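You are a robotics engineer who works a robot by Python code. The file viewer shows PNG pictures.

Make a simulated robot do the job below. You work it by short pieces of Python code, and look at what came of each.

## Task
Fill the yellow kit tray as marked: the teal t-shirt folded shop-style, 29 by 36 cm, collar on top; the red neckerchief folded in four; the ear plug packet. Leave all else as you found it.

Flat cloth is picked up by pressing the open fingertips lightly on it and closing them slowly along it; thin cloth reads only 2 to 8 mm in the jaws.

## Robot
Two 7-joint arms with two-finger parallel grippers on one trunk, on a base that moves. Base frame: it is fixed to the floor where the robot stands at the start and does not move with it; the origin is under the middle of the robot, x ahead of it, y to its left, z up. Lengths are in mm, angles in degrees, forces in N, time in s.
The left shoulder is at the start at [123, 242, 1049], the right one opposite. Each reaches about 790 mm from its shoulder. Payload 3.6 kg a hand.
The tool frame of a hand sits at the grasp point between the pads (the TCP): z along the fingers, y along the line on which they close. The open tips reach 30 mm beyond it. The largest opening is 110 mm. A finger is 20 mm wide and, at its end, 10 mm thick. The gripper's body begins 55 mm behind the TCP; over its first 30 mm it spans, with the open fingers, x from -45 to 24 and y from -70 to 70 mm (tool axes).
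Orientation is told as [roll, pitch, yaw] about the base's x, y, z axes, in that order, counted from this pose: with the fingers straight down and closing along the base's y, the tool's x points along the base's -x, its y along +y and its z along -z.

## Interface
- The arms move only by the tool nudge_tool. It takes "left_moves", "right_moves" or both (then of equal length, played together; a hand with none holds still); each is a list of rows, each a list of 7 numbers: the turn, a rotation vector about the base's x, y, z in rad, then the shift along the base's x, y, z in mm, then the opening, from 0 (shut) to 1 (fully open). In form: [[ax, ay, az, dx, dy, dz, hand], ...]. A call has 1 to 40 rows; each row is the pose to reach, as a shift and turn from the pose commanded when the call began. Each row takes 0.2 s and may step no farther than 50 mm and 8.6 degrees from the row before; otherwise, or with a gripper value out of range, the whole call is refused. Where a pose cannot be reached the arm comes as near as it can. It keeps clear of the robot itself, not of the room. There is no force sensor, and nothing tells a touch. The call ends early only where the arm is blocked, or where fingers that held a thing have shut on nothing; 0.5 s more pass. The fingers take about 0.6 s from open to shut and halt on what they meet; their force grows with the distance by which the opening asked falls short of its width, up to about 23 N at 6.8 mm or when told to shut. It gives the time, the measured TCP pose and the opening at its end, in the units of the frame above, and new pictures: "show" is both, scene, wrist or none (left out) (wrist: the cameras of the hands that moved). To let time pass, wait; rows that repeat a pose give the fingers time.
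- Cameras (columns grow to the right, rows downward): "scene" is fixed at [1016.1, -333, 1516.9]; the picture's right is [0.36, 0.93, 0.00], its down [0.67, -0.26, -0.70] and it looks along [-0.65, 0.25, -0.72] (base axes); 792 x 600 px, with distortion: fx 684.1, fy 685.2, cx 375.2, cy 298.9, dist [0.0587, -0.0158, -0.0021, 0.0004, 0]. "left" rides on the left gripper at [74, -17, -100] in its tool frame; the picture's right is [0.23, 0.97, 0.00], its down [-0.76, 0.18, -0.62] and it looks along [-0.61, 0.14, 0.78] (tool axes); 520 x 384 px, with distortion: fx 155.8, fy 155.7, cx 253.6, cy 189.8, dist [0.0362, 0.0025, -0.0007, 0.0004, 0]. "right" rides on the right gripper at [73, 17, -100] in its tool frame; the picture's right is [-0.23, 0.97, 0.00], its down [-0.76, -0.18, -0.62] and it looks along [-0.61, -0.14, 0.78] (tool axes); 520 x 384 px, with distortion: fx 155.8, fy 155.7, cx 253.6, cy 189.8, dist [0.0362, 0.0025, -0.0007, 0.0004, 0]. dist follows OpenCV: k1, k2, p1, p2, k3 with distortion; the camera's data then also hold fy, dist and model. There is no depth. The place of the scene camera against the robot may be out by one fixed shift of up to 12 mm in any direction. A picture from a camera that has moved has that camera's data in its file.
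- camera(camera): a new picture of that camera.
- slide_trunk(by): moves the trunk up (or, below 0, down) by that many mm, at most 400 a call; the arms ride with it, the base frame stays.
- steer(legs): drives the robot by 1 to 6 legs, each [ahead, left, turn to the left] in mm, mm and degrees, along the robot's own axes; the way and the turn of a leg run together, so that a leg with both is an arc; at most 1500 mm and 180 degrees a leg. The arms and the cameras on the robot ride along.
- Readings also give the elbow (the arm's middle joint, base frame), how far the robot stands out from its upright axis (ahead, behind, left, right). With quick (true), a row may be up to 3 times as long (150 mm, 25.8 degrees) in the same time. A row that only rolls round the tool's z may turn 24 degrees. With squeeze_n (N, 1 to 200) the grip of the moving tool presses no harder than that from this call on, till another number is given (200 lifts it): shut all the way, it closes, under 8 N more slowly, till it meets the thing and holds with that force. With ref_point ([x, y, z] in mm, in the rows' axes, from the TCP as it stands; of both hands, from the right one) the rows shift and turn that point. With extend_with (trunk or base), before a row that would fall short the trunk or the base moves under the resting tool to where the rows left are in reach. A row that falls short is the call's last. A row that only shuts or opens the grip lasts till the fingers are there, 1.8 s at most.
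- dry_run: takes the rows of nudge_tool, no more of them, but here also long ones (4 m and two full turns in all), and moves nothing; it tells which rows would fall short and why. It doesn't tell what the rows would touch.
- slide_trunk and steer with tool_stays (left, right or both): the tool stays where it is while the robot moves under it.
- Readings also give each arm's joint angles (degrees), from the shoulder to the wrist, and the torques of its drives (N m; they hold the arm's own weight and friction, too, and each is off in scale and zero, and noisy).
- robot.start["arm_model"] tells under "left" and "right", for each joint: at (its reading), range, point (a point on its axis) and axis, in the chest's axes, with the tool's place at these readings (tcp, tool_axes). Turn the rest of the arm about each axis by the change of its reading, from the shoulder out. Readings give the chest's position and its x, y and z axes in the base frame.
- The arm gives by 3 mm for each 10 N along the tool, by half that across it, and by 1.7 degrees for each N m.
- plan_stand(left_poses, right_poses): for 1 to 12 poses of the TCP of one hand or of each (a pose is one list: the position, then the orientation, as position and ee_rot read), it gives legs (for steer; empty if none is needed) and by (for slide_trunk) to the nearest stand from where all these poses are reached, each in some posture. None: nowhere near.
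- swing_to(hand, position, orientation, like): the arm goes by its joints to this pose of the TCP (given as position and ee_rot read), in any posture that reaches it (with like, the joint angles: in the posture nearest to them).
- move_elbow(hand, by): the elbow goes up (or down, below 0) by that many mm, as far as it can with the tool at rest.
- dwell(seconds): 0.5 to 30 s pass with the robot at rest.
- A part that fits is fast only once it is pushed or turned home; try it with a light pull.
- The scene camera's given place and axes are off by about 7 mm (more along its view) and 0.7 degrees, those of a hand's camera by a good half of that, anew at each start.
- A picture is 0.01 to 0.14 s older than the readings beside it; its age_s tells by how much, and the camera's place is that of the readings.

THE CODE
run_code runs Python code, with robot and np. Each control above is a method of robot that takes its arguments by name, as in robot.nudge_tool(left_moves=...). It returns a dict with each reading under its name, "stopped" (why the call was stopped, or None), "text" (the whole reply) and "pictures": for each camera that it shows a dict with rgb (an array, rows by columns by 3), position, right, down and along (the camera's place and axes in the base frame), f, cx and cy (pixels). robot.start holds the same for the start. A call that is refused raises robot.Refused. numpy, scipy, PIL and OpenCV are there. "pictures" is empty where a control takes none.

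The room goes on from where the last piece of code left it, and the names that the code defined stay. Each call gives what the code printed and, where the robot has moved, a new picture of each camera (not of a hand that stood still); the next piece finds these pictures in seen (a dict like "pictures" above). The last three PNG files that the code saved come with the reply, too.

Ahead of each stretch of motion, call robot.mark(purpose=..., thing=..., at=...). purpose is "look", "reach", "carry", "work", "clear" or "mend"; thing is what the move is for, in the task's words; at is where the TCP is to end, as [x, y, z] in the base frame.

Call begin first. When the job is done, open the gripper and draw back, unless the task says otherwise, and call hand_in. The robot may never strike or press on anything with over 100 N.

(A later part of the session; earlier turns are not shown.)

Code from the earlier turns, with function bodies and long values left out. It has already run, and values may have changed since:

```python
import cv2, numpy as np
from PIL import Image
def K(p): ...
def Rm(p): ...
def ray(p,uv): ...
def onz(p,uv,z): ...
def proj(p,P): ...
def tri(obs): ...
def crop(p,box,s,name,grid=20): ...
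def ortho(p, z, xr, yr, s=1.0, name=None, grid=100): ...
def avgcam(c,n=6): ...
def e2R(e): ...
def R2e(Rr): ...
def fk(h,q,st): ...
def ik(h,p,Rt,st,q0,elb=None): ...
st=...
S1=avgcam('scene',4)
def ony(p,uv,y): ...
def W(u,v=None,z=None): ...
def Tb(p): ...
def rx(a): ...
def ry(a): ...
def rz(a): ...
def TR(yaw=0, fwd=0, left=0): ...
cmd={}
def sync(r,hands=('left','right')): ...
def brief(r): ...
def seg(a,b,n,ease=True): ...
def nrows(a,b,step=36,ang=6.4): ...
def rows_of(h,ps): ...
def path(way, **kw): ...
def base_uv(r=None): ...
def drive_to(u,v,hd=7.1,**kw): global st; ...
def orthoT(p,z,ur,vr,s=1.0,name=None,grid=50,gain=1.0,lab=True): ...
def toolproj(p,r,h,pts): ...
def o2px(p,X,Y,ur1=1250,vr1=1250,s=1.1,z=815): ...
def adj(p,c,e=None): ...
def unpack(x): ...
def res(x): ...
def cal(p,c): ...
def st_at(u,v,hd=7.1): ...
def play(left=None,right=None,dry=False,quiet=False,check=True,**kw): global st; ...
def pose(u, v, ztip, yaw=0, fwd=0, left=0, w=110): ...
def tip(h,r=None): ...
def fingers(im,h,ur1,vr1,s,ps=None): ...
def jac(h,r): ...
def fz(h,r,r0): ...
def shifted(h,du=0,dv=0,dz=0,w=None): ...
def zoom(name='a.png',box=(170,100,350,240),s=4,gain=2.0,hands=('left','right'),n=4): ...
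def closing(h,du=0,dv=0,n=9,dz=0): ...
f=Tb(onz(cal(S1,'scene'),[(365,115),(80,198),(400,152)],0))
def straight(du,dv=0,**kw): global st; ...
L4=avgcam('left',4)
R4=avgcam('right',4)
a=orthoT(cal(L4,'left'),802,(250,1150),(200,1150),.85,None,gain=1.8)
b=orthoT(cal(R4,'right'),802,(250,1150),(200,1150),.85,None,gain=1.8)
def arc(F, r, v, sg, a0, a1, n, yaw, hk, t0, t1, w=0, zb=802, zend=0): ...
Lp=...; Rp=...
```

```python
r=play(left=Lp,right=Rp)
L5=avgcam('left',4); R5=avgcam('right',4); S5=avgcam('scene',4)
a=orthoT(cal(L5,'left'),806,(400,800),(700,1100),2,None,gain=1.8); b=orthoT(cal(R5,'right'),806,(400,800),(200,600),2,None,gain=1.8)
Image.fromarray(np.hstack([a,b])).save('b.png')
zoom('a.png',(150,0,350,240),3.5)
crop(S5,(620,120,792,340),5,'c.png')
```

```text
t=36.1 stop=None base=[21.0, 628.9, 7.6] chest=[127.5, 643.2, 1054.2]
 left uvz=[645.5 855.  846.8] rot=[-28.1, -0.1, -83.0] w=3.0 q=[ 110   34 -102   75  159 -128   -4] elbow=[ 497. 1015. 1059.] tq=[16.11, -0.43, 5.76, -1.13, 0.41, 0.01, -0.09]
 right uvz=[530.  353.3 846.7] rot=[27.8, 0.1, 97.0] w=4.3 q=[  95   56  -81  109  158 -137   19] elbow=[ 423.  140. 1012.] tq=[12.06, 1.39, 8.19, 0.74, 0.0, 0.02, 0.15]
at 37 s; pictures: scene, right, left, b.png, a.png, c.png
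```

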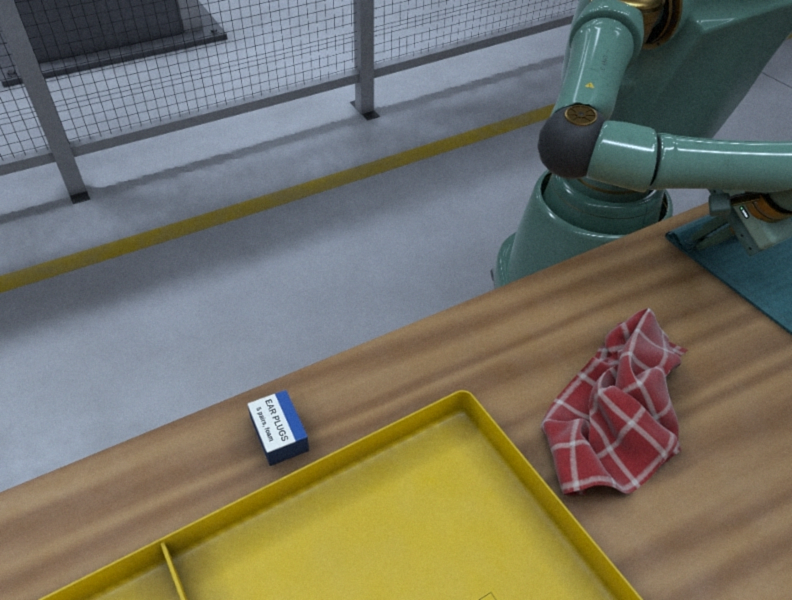

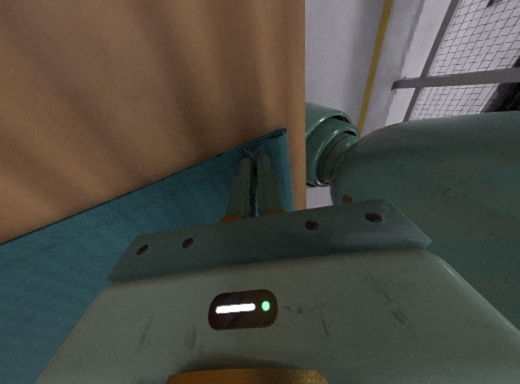

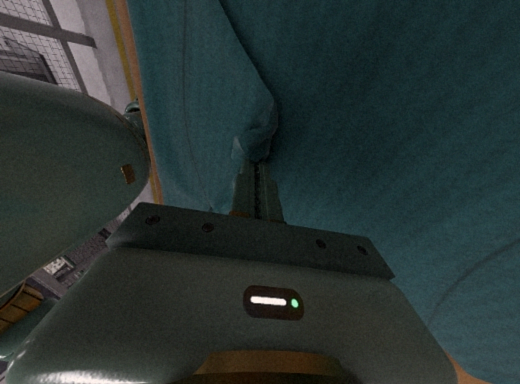

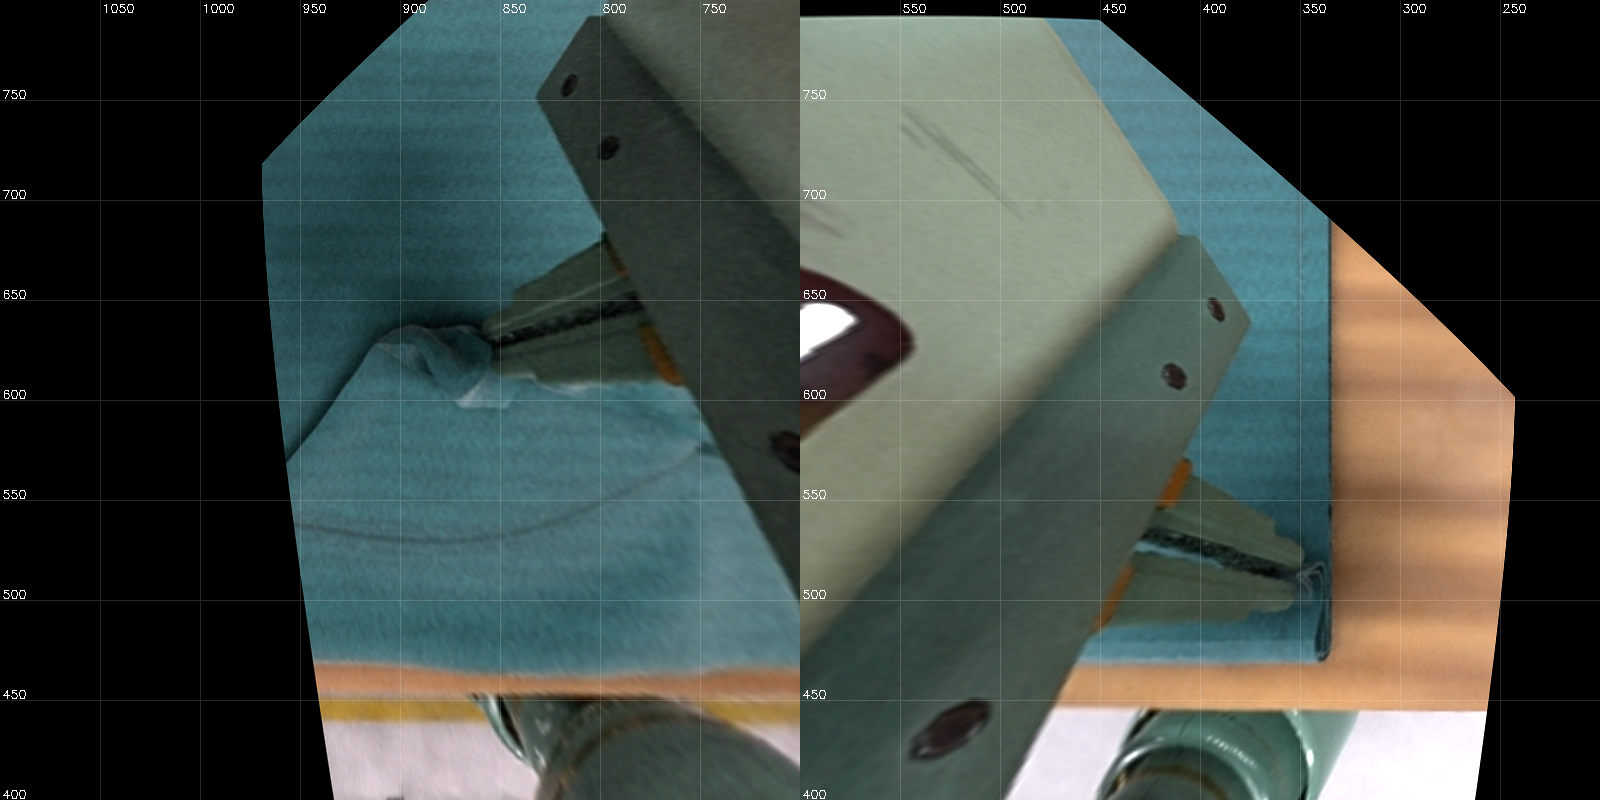

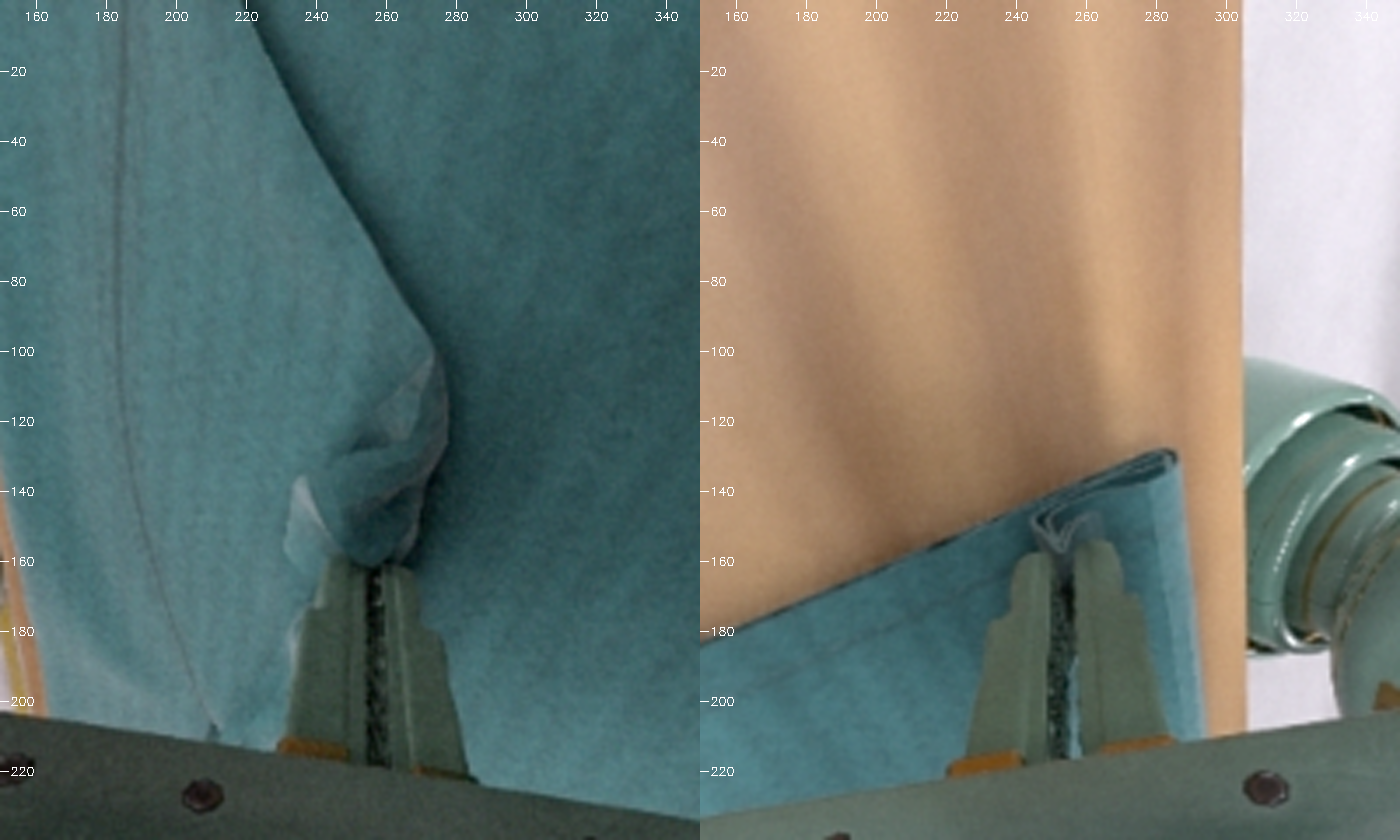

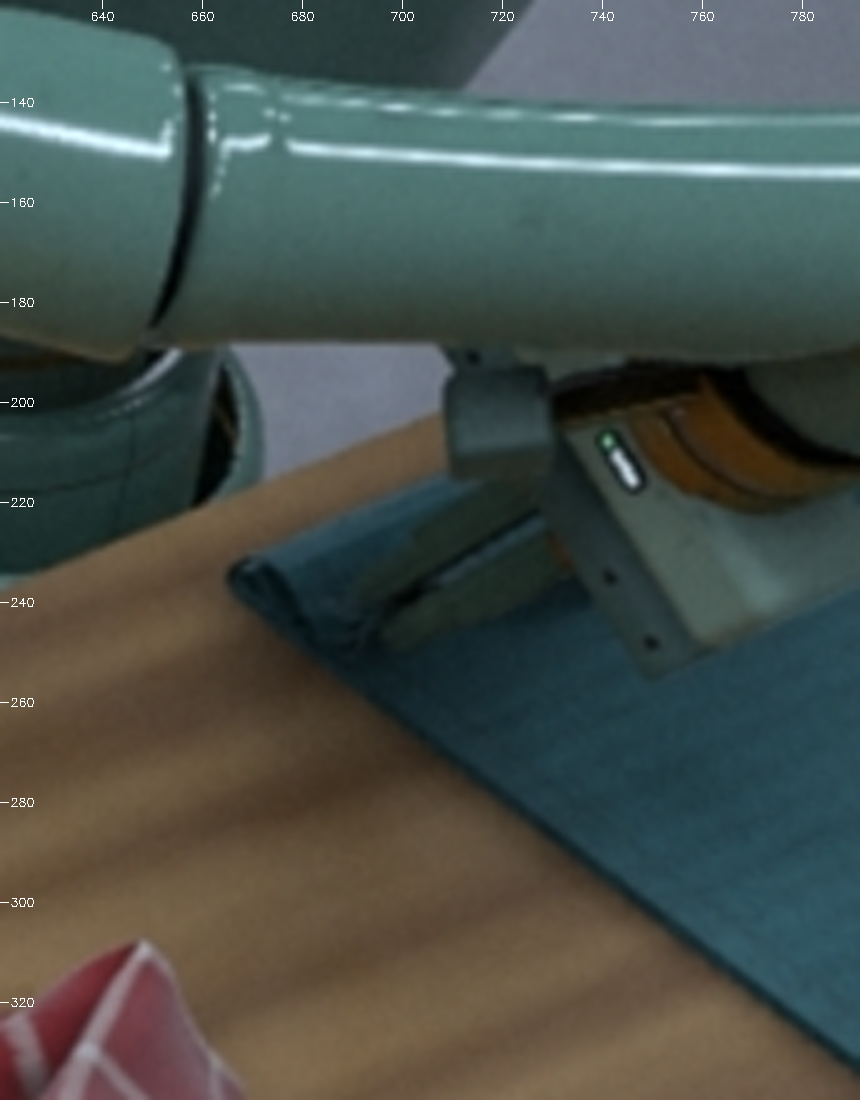

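```python
robot.mark(purpose="clear",thing="teal t-shirt: let go of the near flap",at=shifted('left',40,0,30)[0].tolist())
pp=path([{'left':shifted('left',3,0,0,w=20),'right':shifted('right',3,0,0,w=20),'n':2},
         {'left':shifted('left',22,0,0,w=22),'right':shifted('right',22,0,0,w=22),'n':3}])
r=play(**pp)
zoom('a.png',(170,80,330,220),4.5)
```

```text
t=38.6 stop=None base=[21.0, 628.9, 7.6] chest=[128.1, 643.1, 1053.2]
 left uvz=[666.3 855.3 846.6] rot=[-28.2, -0.1, -82.8] w=23.0 q=[ 110   30 -102   67  161 -131   -6] elbow=[ 507.  998. 1056.] tq=[17.75, 0.69, 5.83, -1.17, 0.29, 0.05, -0.05]
 right uvz=[551.6 352.8 846.4] rot=[27.9, 0.1, 97.0] w=20.5 q=[  98   54  -84  104  158 -136   16] elbow=[ 435.  149. 1018.] tq=[13.03, 1.2, 8.34, 0.64, 0.04, -0.1, 0.18]
at 39 s; pictures: scene, right, left, a.png
```

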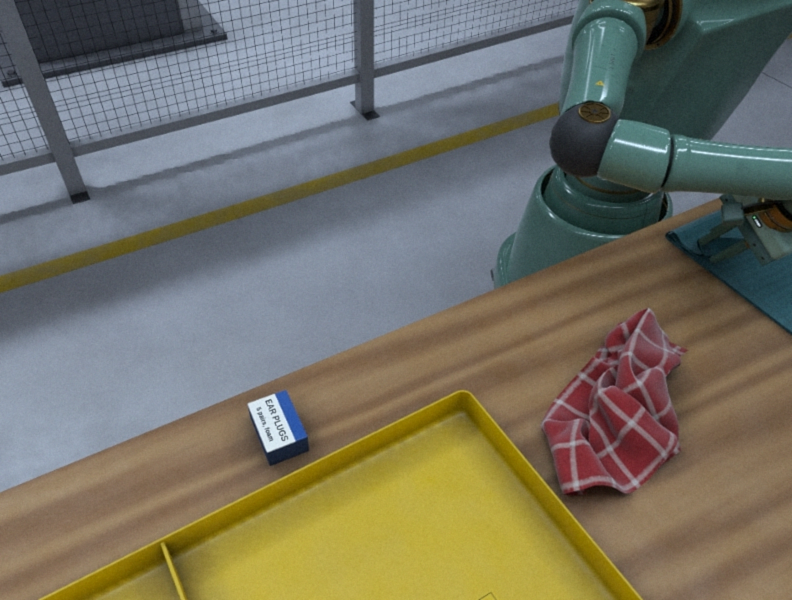

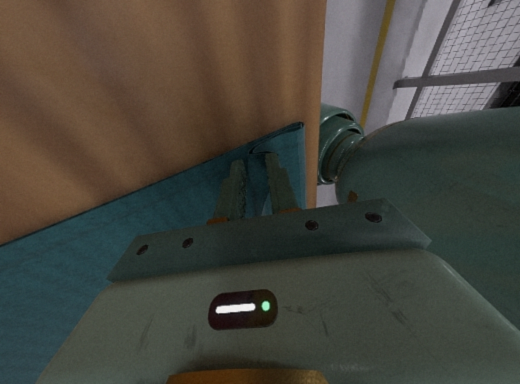

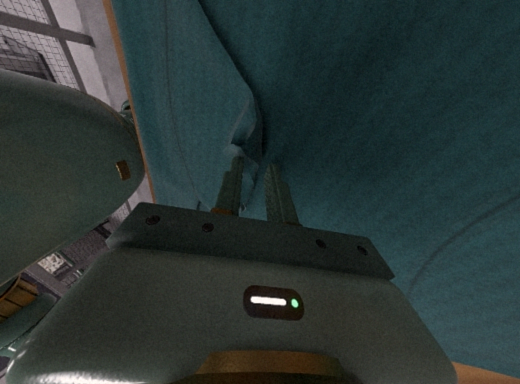

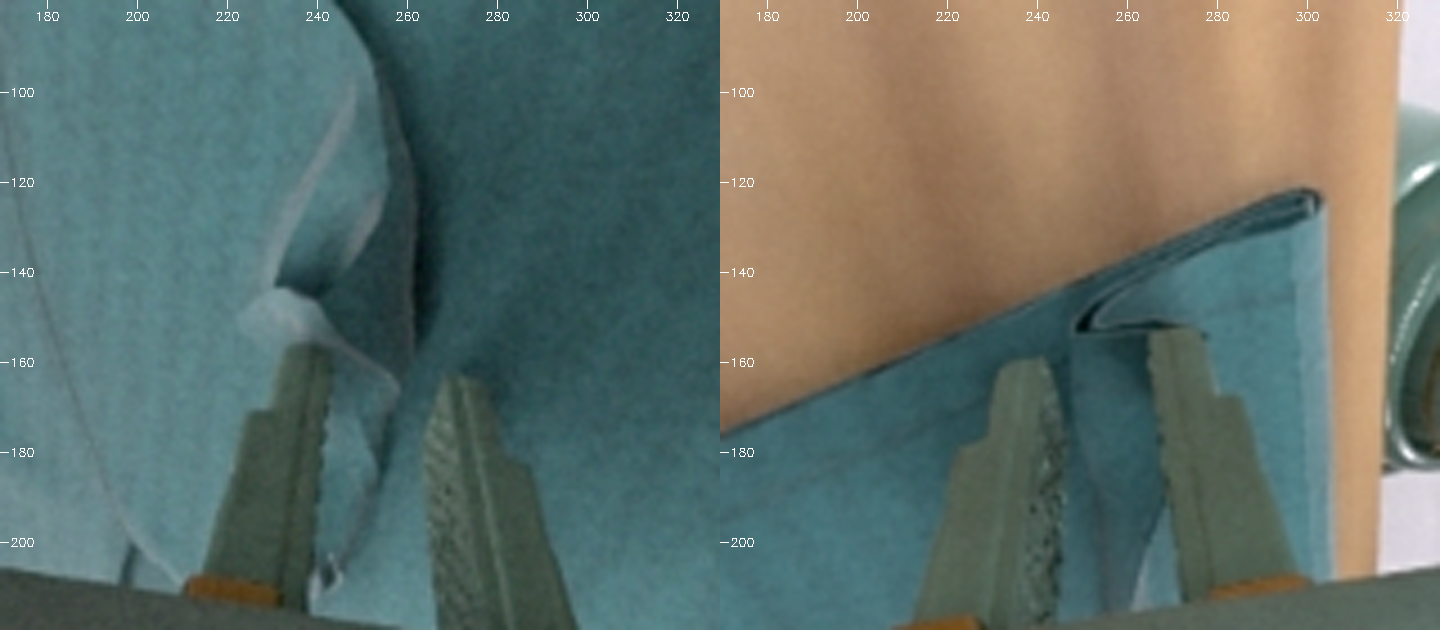

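```python
pp=path([{'left':pose(692,855,818,-90,-22,w=24),'right':pose(580,353,818,90,-22,w=24),'n':4}])
r=play(**pp)
zoom('a.png',(170,80,330,220),4.5)
```

```text
t=40.0 stop=None base=[21.0, 628.8, 7.6] chest=[128.2, 643.0, 1053.2]
 left uvz=[702.3 855.4 846.7] rot=[-22.2, 0.1, -82.9] w=23.0 q=[ 109   27  -99   59  153 -129  -11] elbow=[ 514.  981. 1052.] tq=[17.49, 0.54, 5.75, -0.87, 0.12, 0.11, -0.03]
 right uvz=[591.3 352.4 845.4] rot=[22.1, 0.0, 97.0] w=23.5 q=[  97   50  -81   98  152 -136   11] elbow=[ 446.  159. 1014.] tq=[13.55, 0.72, 8.61, 0.62, -0.14, -0.12, 0.16]
at 40 s; pictures: scene, right, left, a.png
```

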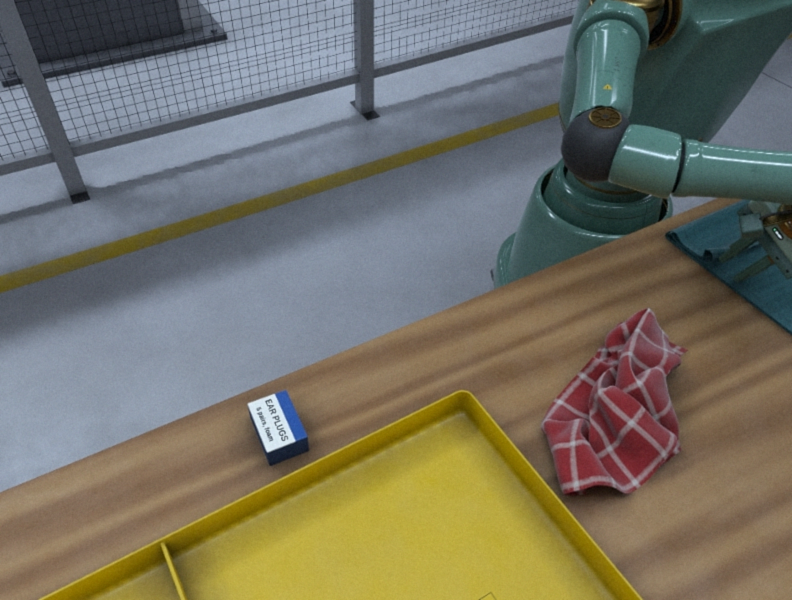

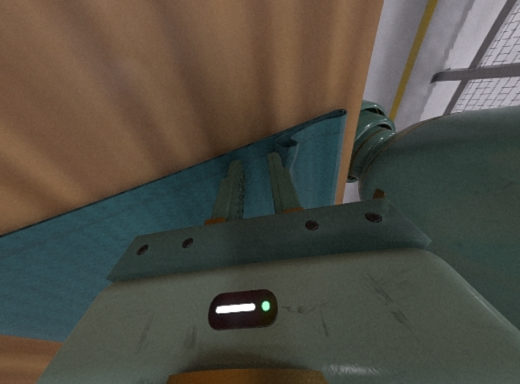

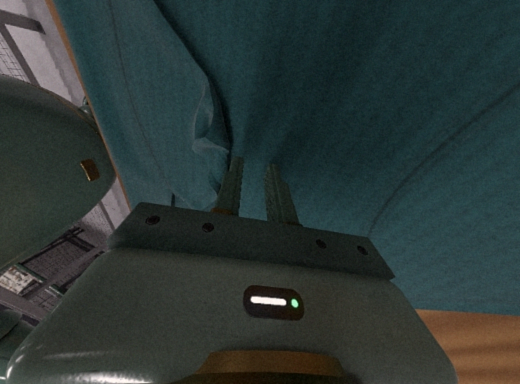

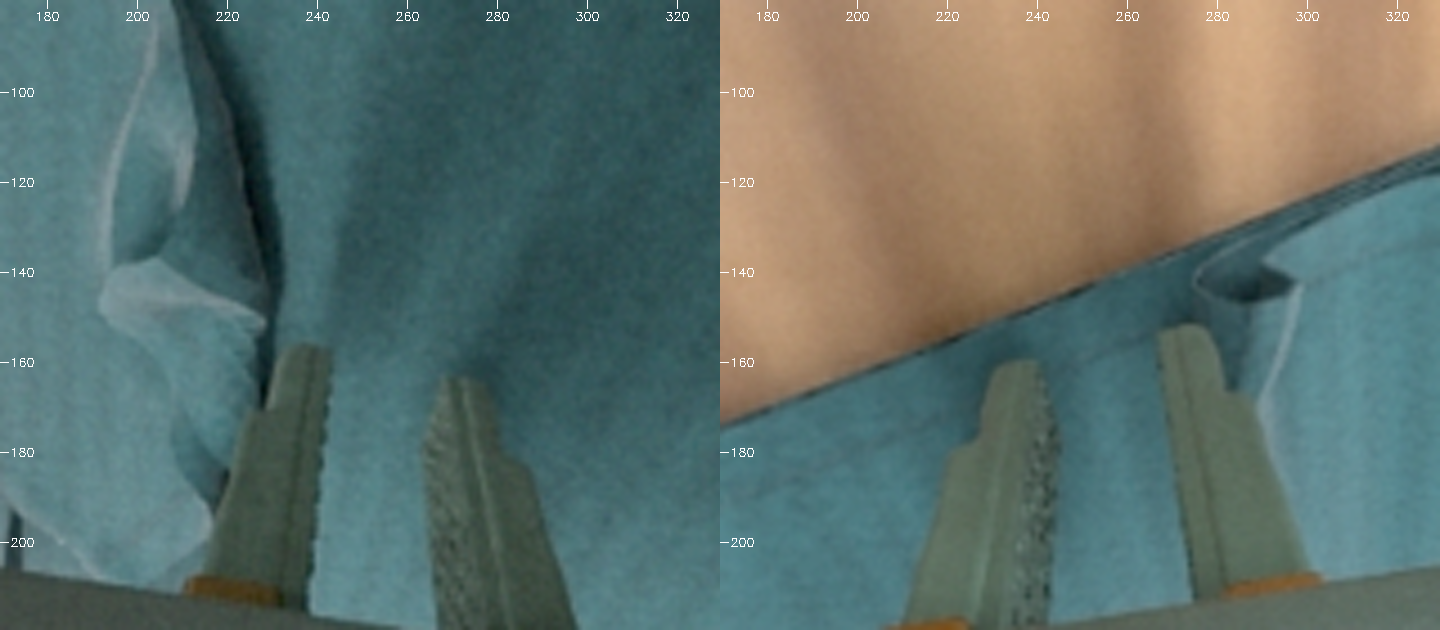

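```python
L5=avgcam('left',6); R5=avgcam('right',6); S5=avgcam('scene',4)
a=orthoT(cal(L5,'left'),810,(420,820),(650,1050),2,None,gain=2); b=orthoT(cal(R5,'right'),810,(420,820),(200,600),2,None,gain=2)
Image.fromarray(np.hstack([a,b])).save('b.png')
crop(np.clip(S5['rgb']*1.6,0,255).astype(np.uint8),(640,160,792,300),7,'c.png')
crop(np.clip(L5['rgb']*2.2,0,255).astype(np.uint8),(40,0,340,240),4,'a.png')
```

```text
at 40 s; pictures: b.png, c.png, a.png
```

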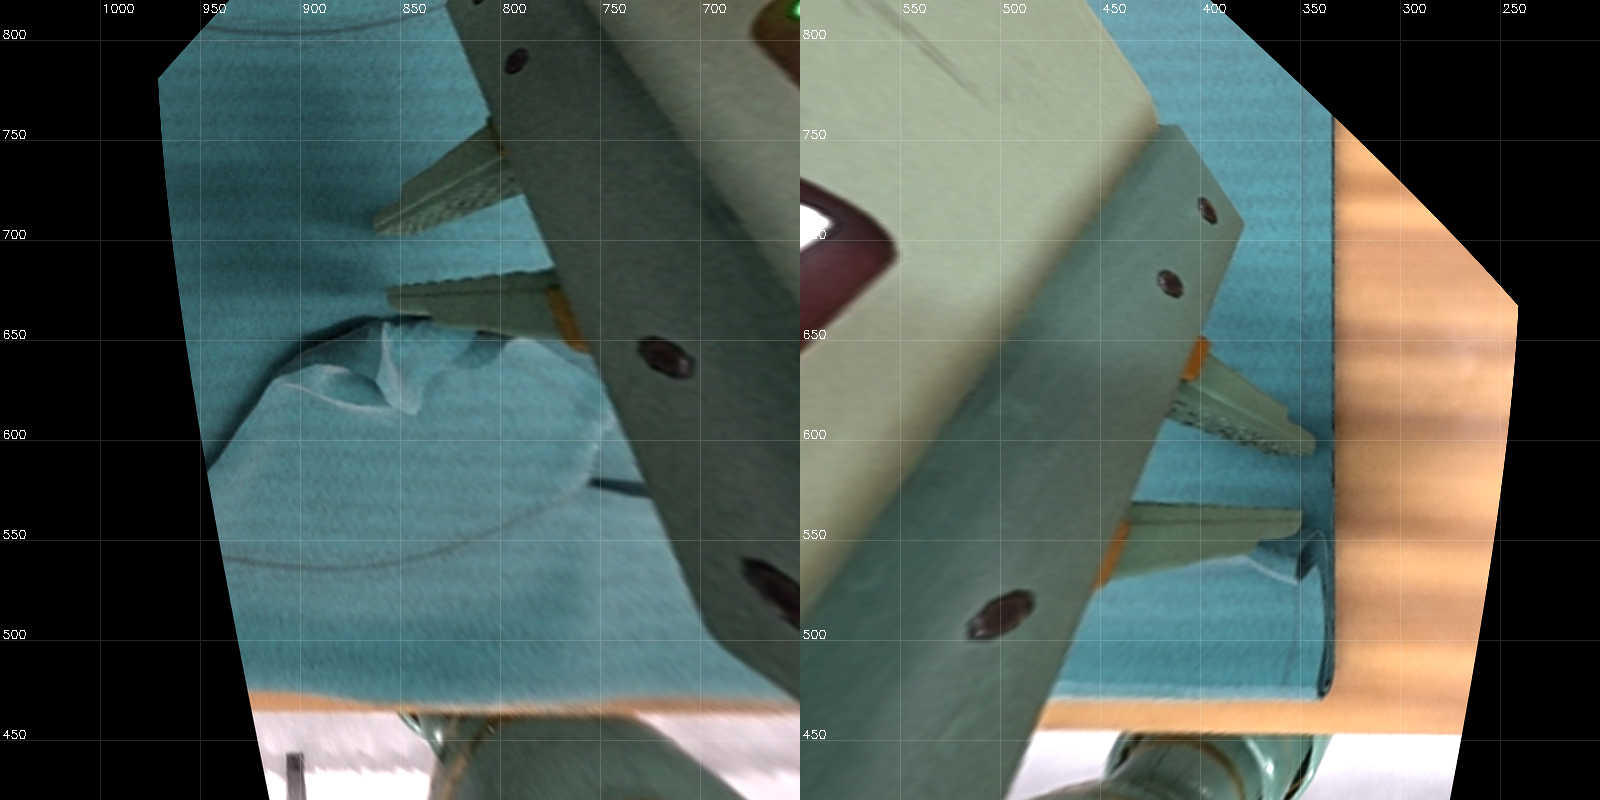

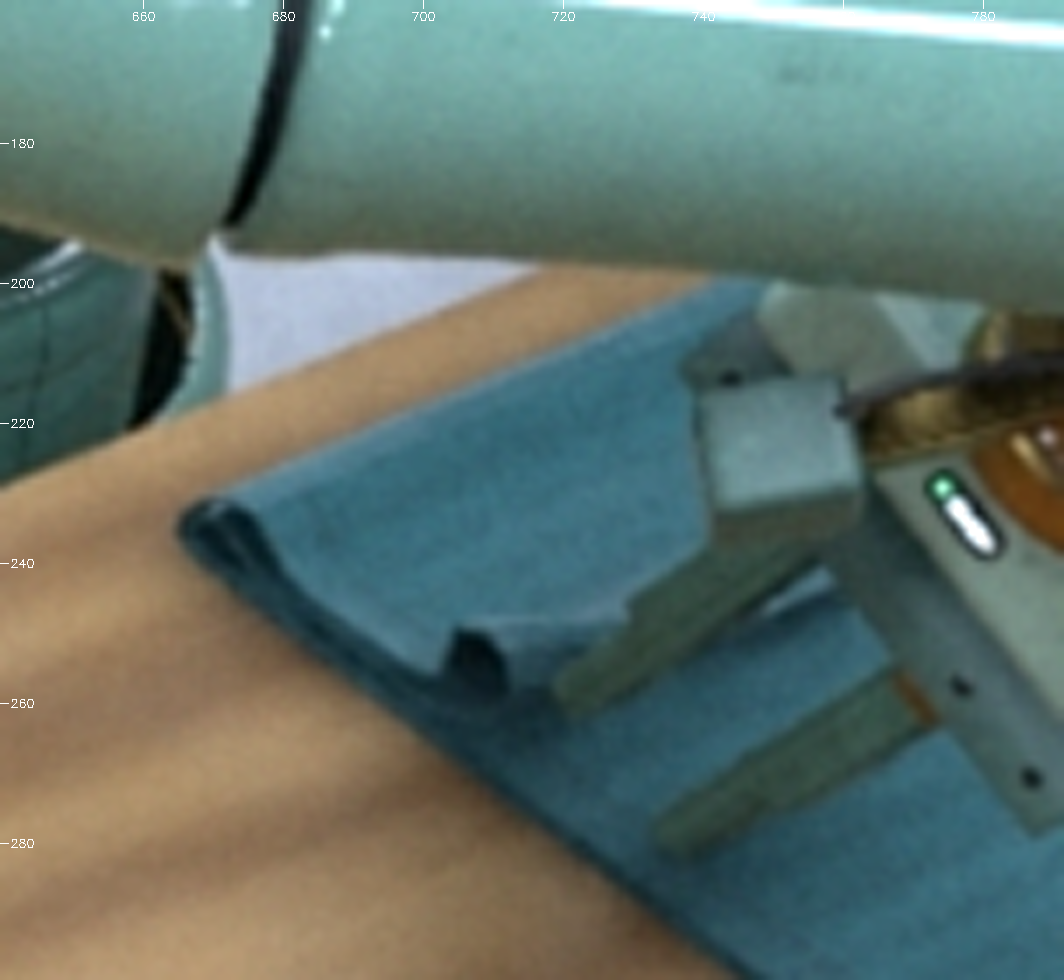

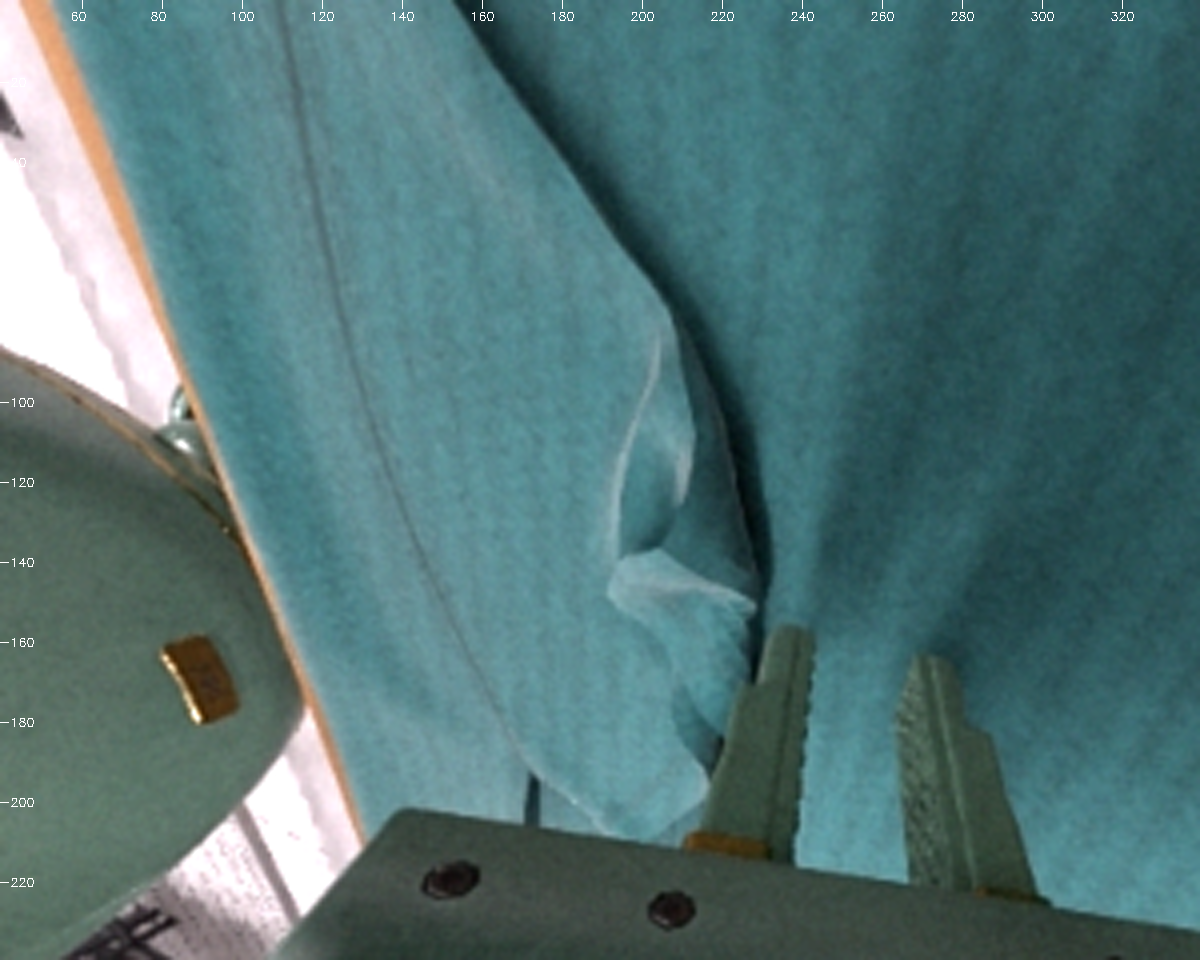

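```python
robot.mark(purpose="work",thing="teal t-shirt: smooth the near flap's edge flat",at=pose(705,866,813,-90,-18)[0].tolist())
pp=path([{'left':pose(675,860,845,-90,-18,w=6),'right':pose(565,350,845,90,-18,w=6),'n':2,'ease':False},
         {'left':pose(600,866,843,-90,-18,w=0),'right':pose(510,348,843,90,-18,w=0),'n':2,'ease':False},
         {'left':pose(585,866,815,-90,-18,w=0),'right':pose(505,348,813,90,-18,w=0),'n':2},
         {'left':pose(705,866,812,-90,-18,w=0),'right':pose(590,348,811,90,-18,w=0),'n':7}])
r=play(**pp)
L5=avgcam('left',6); S5=avgcam('scene',4)
zoom('b.png',(170,80,330,220),4.5)
crop(np.clip(S5['rgb']*1.6,0,255).astype(np.uint8),(640,160,792,300),5,'c.png')
```

```text
t=43.0 stop=None base=[21.0, 628.9, 7.6] chest=[128.0, 643.1, 1054.4]
 left uvz=[714.1 865.9 841.3] rot=[-18.3, -0.1, -82.9] w=0.0 q=[ 107   28  -96   59  147 -125  -15] elbow=[ 511.  987. 1046.] tq=[18.1, 0.57, 5.97, -0.5, 0.11, 0.13, -0.03]
 right uvz=[599.3 347.8 839.6] rot=[17.9, -0.1, 97.1] w=0.0 q=[  94   51  -78   99  145 -133    9] elbow=[ 441.  156. 1007.] tq=[13.51, 1.8, 8.59, 0.89, -0.17, -0.09, 0.2]
at 43 s; pictures: scene, right, left, b.png, c.png
```

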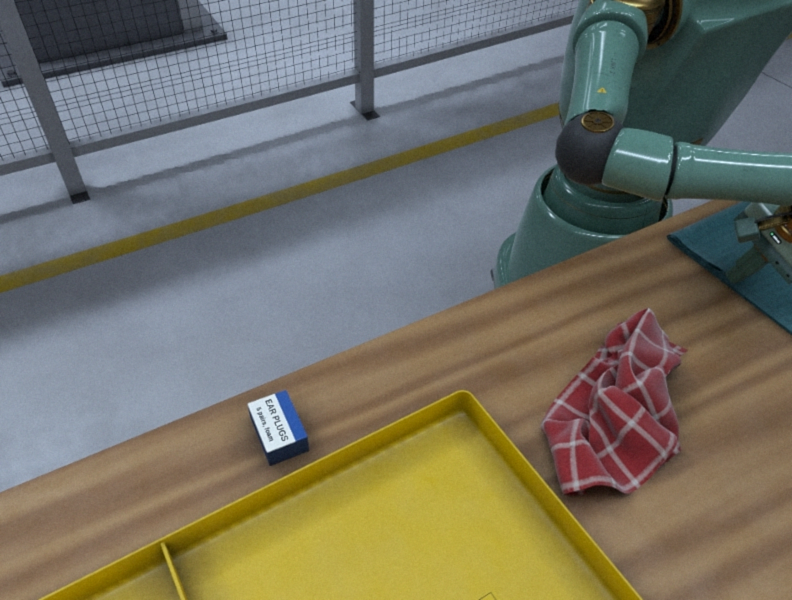

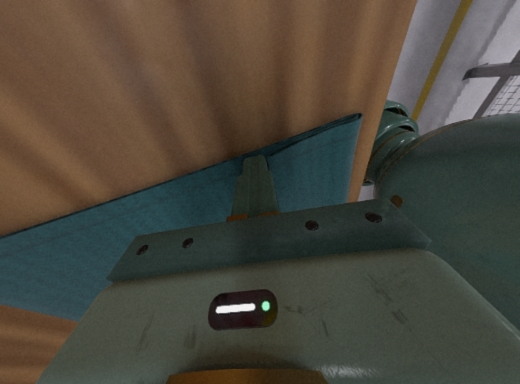

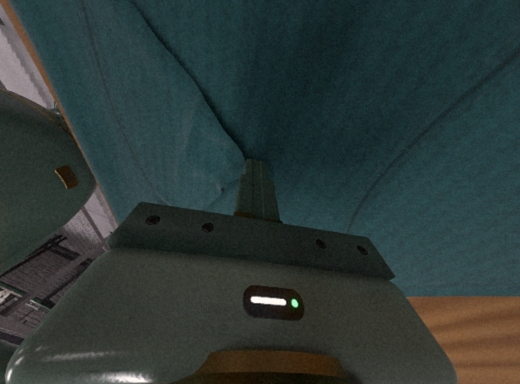

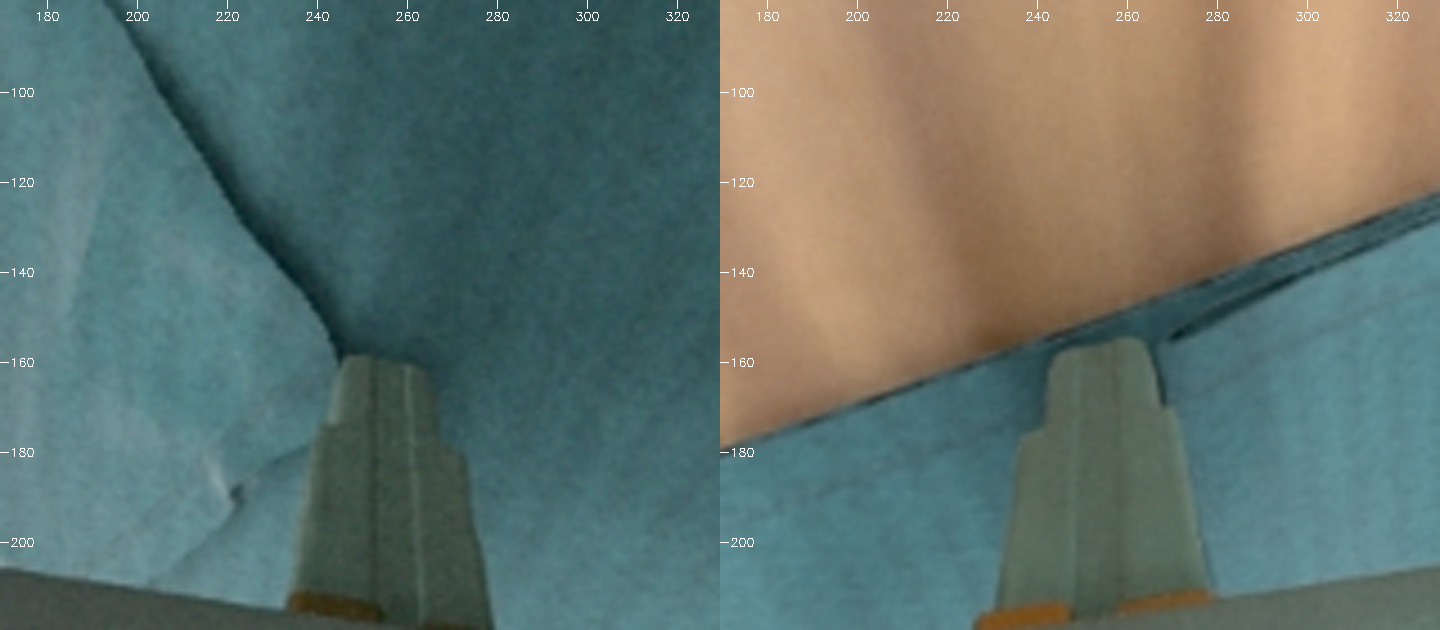

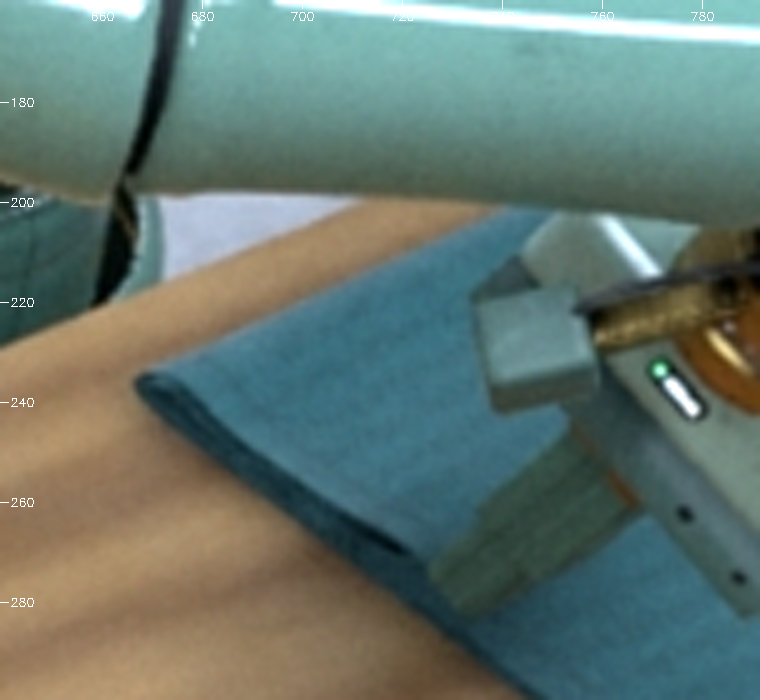

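```python
qL=np.array(st['left_joint angles']); qR=np.array(st['right_joint angles'])
for ub,vb,hd in((210,620,-5),(210,640,-6),(205,640,-8)):
    s_=st_at(ub,vb,hd)
    print(ub,vb,hd,[ (q.round(),round(e,1)) for q,e,el in (ik('left',*pose(957,845,803,-90)[:2],s_,qL),ik('right',*pose(828,348,803,90)[:2],s_,qR))])
pp=path([{'left':pose(740,840,930,-90,0,w=34),'right':pose(660,400,930,90,0,w=34)}])
play(**pp,dry=True)
```

```text
210 620 -5 [(array([ 106.,   36.,  -94.,   47.,  125., -104.,  -34.]), np.float64(0.0)), (array([  96.,   17.,  -74.,   61.,  115., -118.,  -20.]), np.float64(0.0))]
210 640 -6 [(array([ 106.,   37.,  -93.,   50.,  125., -104.,  -31.]), np.float64(0.0)), (array([  97.,   17.,  -75.,   59.,  115., -117.,  -24.]), np.float64(0.0))]
205 640 -8 [(array([ 106.,   40.,  -93.,   51.,  125., -104.,  -31.]), np.float64(0.0)), (array([  98.,   11.,  -76.,   51.,  114., -115.,  -28.]), np.float64(0.0))]
every row is in reach
at 43 s; pictures: scene
```

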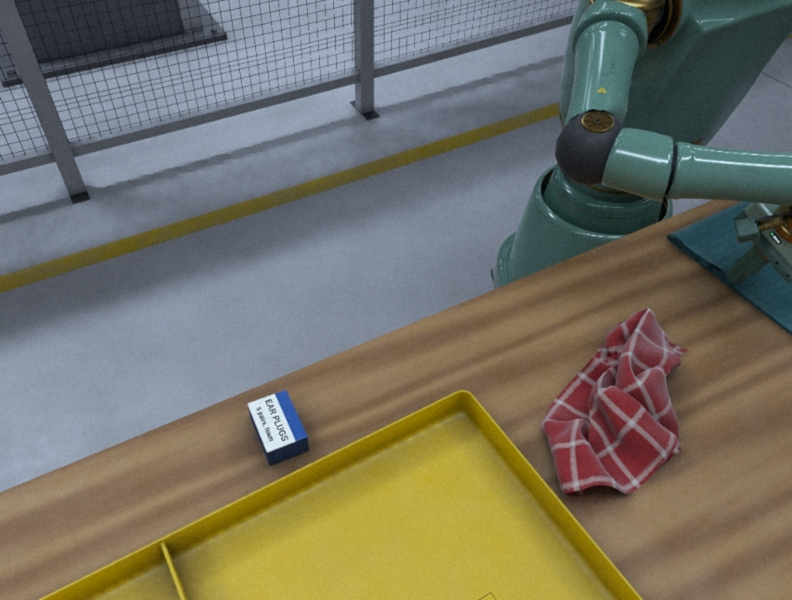

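```python
def prepose(ps,ub,vb,hd):
    # pose to take now so that it becomes ps after the base has driven to (ub,vb,hd)
    x,y,h0=st['robot x, y, heading']; Rr=rz(h0-hd)
    return (np.array([x,y,0])+Rr@(ps[0]-W(ub,vb,0)),Rr@ps[1],ps[2])
B=(210,630,-3)
pp=path([{'left':shifted('left',0,5,25),'right':shifted('right',5,5,25),'n':1},
         {'left':prepose(pose(900,850,930,-90,6,w=34),*B),'right':prepose(pose(790,360,930,90,6,w=34),*B)}])
robot.mark(purpose="reach",thing="teal t-shirt: far sleeve and far hem corner",at=pose(957,845,803,-90)[0].tolist())
play(**pp,quiet=True)
drive_to(*B)
L6=avgcam('left',6); R6=avgcam('right',6)
a=orthoT(cal(L6,'left'),804,(420,1100),(560,1080),1.5,None,gain=1.8); b=orthoT(cal(R6,'right'),804,(420,1100),(200,720),1.5,None,gain=1.8)
Image.fromarray(np.hstack([a,b])).save('a.png')
```

```text
t=47.7 stop=None base=[136.1, 650.6, -3.1] chest=[238.9, 646.4, 1054.8]
 left uvz=[897.5 851.2 961. ] rot=[6.0, -0.3, -82.8] w=34.3 q=[ 118   47  -89   76  131 -118  -11] elbow=[ 641. 1011. 1095.] tq=[15.21, -0.67, 6.77, -0.92, -0.07, 0.24, -0.09]
 right uvz=[787.9 360.7 960. ] rot=[-6.0, 0.0, 97.3] w=33.5 q=[ 105   29  -68   84  132 -135    2] elbow=[ 552.  195. 1050.] tq=[16.4, -0.48, 7.83, 0.71, -0.44, -0.2, 0.15]
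base uv (array([215.5, 628.8]), -3.1)
at 48 s; pictures: scene, right, left, a.png
```

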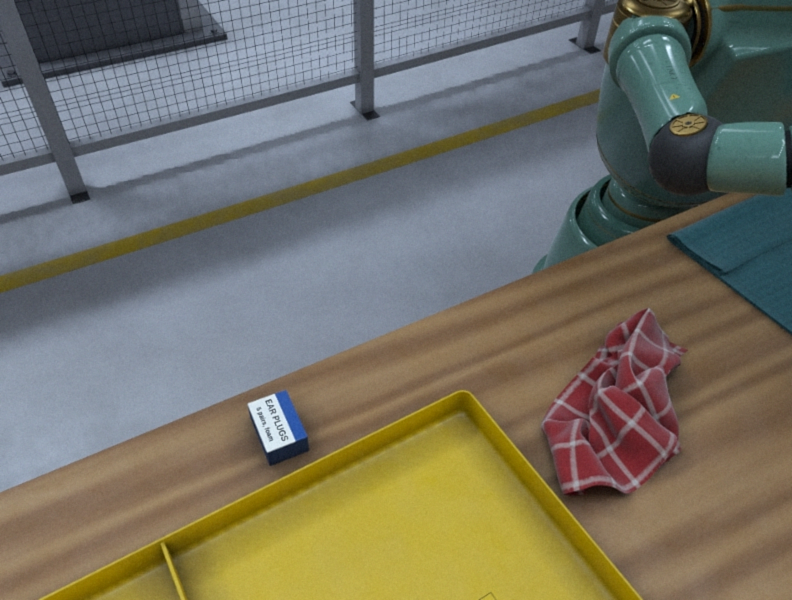

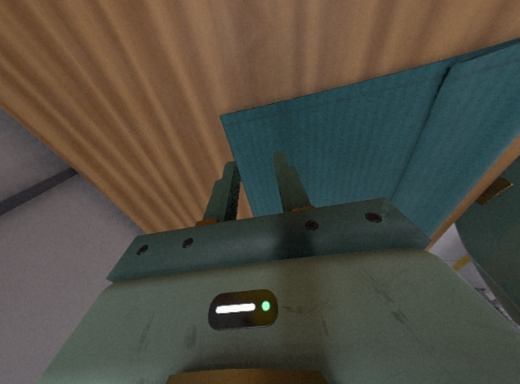

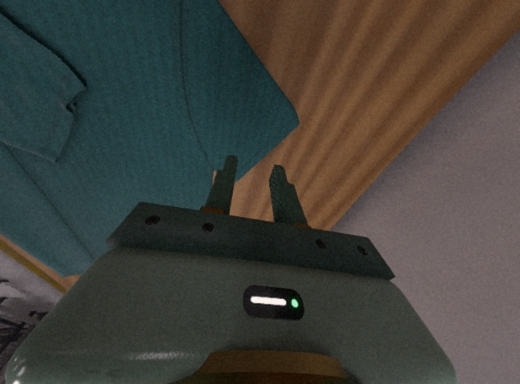

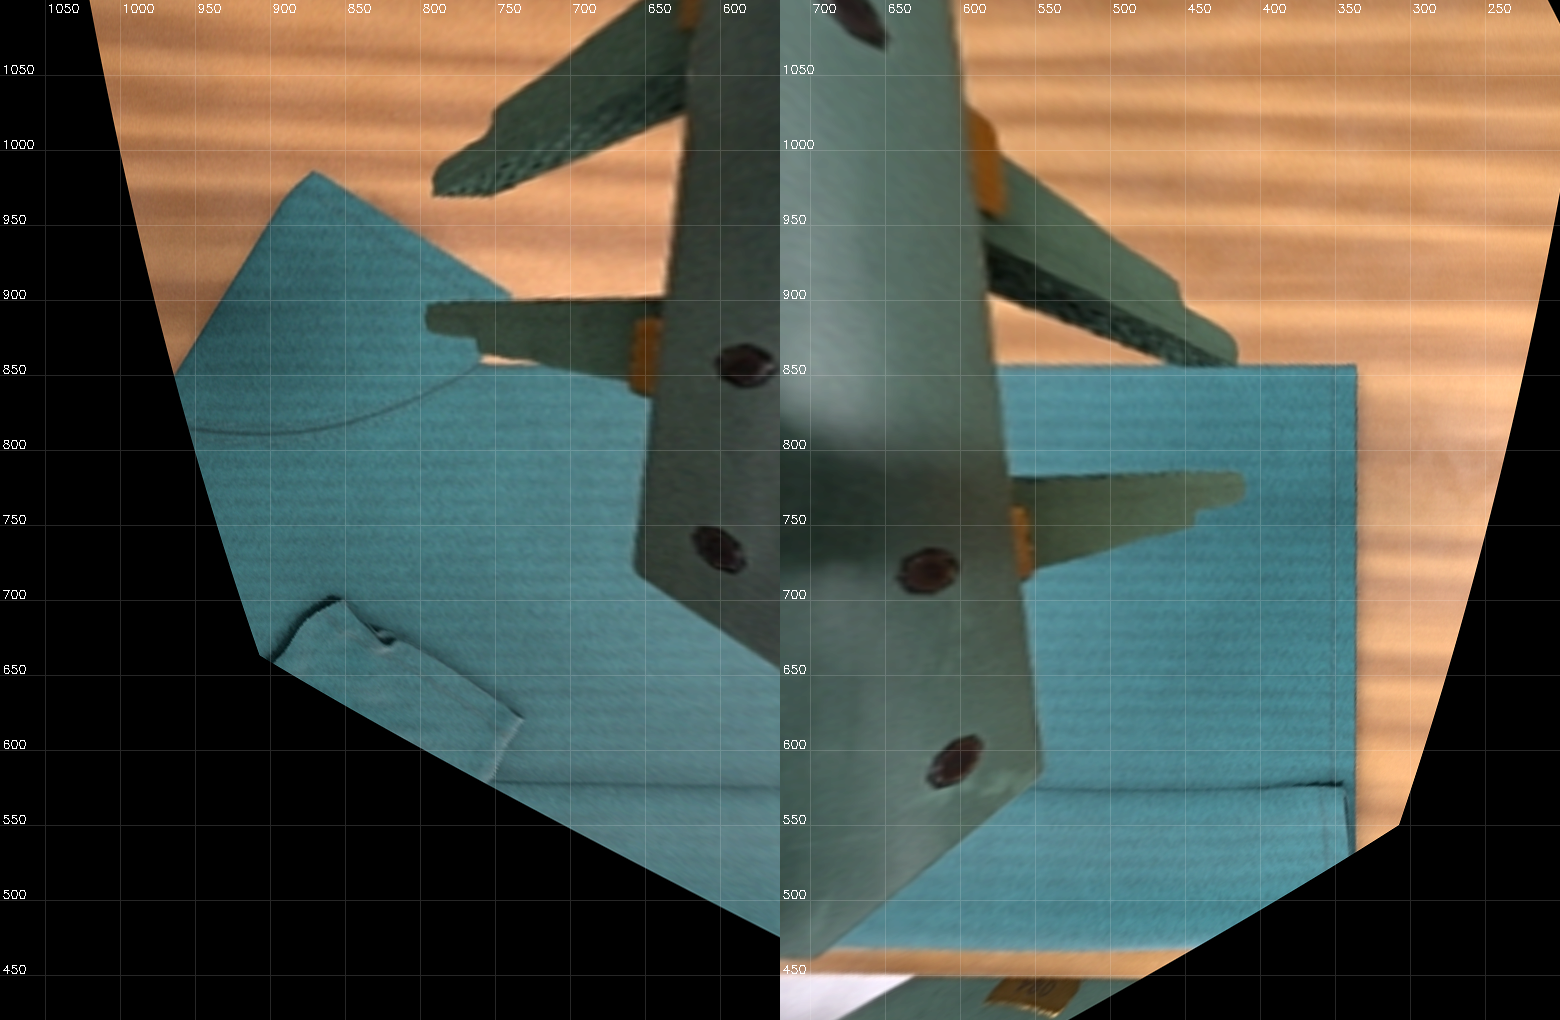

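```python
def lag(h): return st[h+'_position'][2]-cmd[h][0][2]
def press(hs,want=2.6,maxit=4):
    for k in range(maxit):
        lg={h:lag(h) for h in hs}; print('lag',{h:(round(float(lg[h]),1),tip(h).round(1)) for h in hs})
        mv={h:[shifted(h,dz=-(want+.4-max(lg[h],0)))] for h in hs if lg[h]<want-.7 or lg[h]>want+2.5}
        if not mv: return
        play(**mv,check=False,quiet=True)
pp=path([{'left':pose(949,855,818,-90,0,w=34),'right':pose(832,351,818,90,0,w=34)},
         {'left':pose(949,855,801.5,-90,0,w=34),'right':pose(832,351,800.5,90,0,w=34),'n':3}])
play(**pp)
press(('left','right'))
zoom('a.png')
```

```text
t=49.3 stop=None base=[136.1, 650.6, -3.1] chest=[238.5, 646.4, 1055.0]
 left uvz=[948.6 854.8 832.6] rot=[-0.1, 0.1, -82.8] w=34.3 q=[ 102   34  -86   48  121 -108  -31] elbow=[ 674.  946. 1031.] tq=[16.09, 1.23, 4.39, 0.03, 0.03, 0.08, -0.01]
 right uvz=[832.3 350.8 833.1] rot=[0.0, -0.2, 96.9] w=33.5 q=[  91   20  -64   64  112 -126  -17] elbow=[568. 240. 979.] tq=[16.16, -0.52, 6.04, 1.65, -0.36, -0.07, 0.11]
lag {'left': (1.1, array([948.6, 854.9, 802.6])), 'right': (2.6, array([832.3, 350.9, 803.1]))}
lag {'left': (2.7, array([948.9, 854.7, 802.3])), 'right': (2.6, array([832.3, 350.8, 803.1]))}
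at 50 s; pictures: scene, right, left, a.png
```

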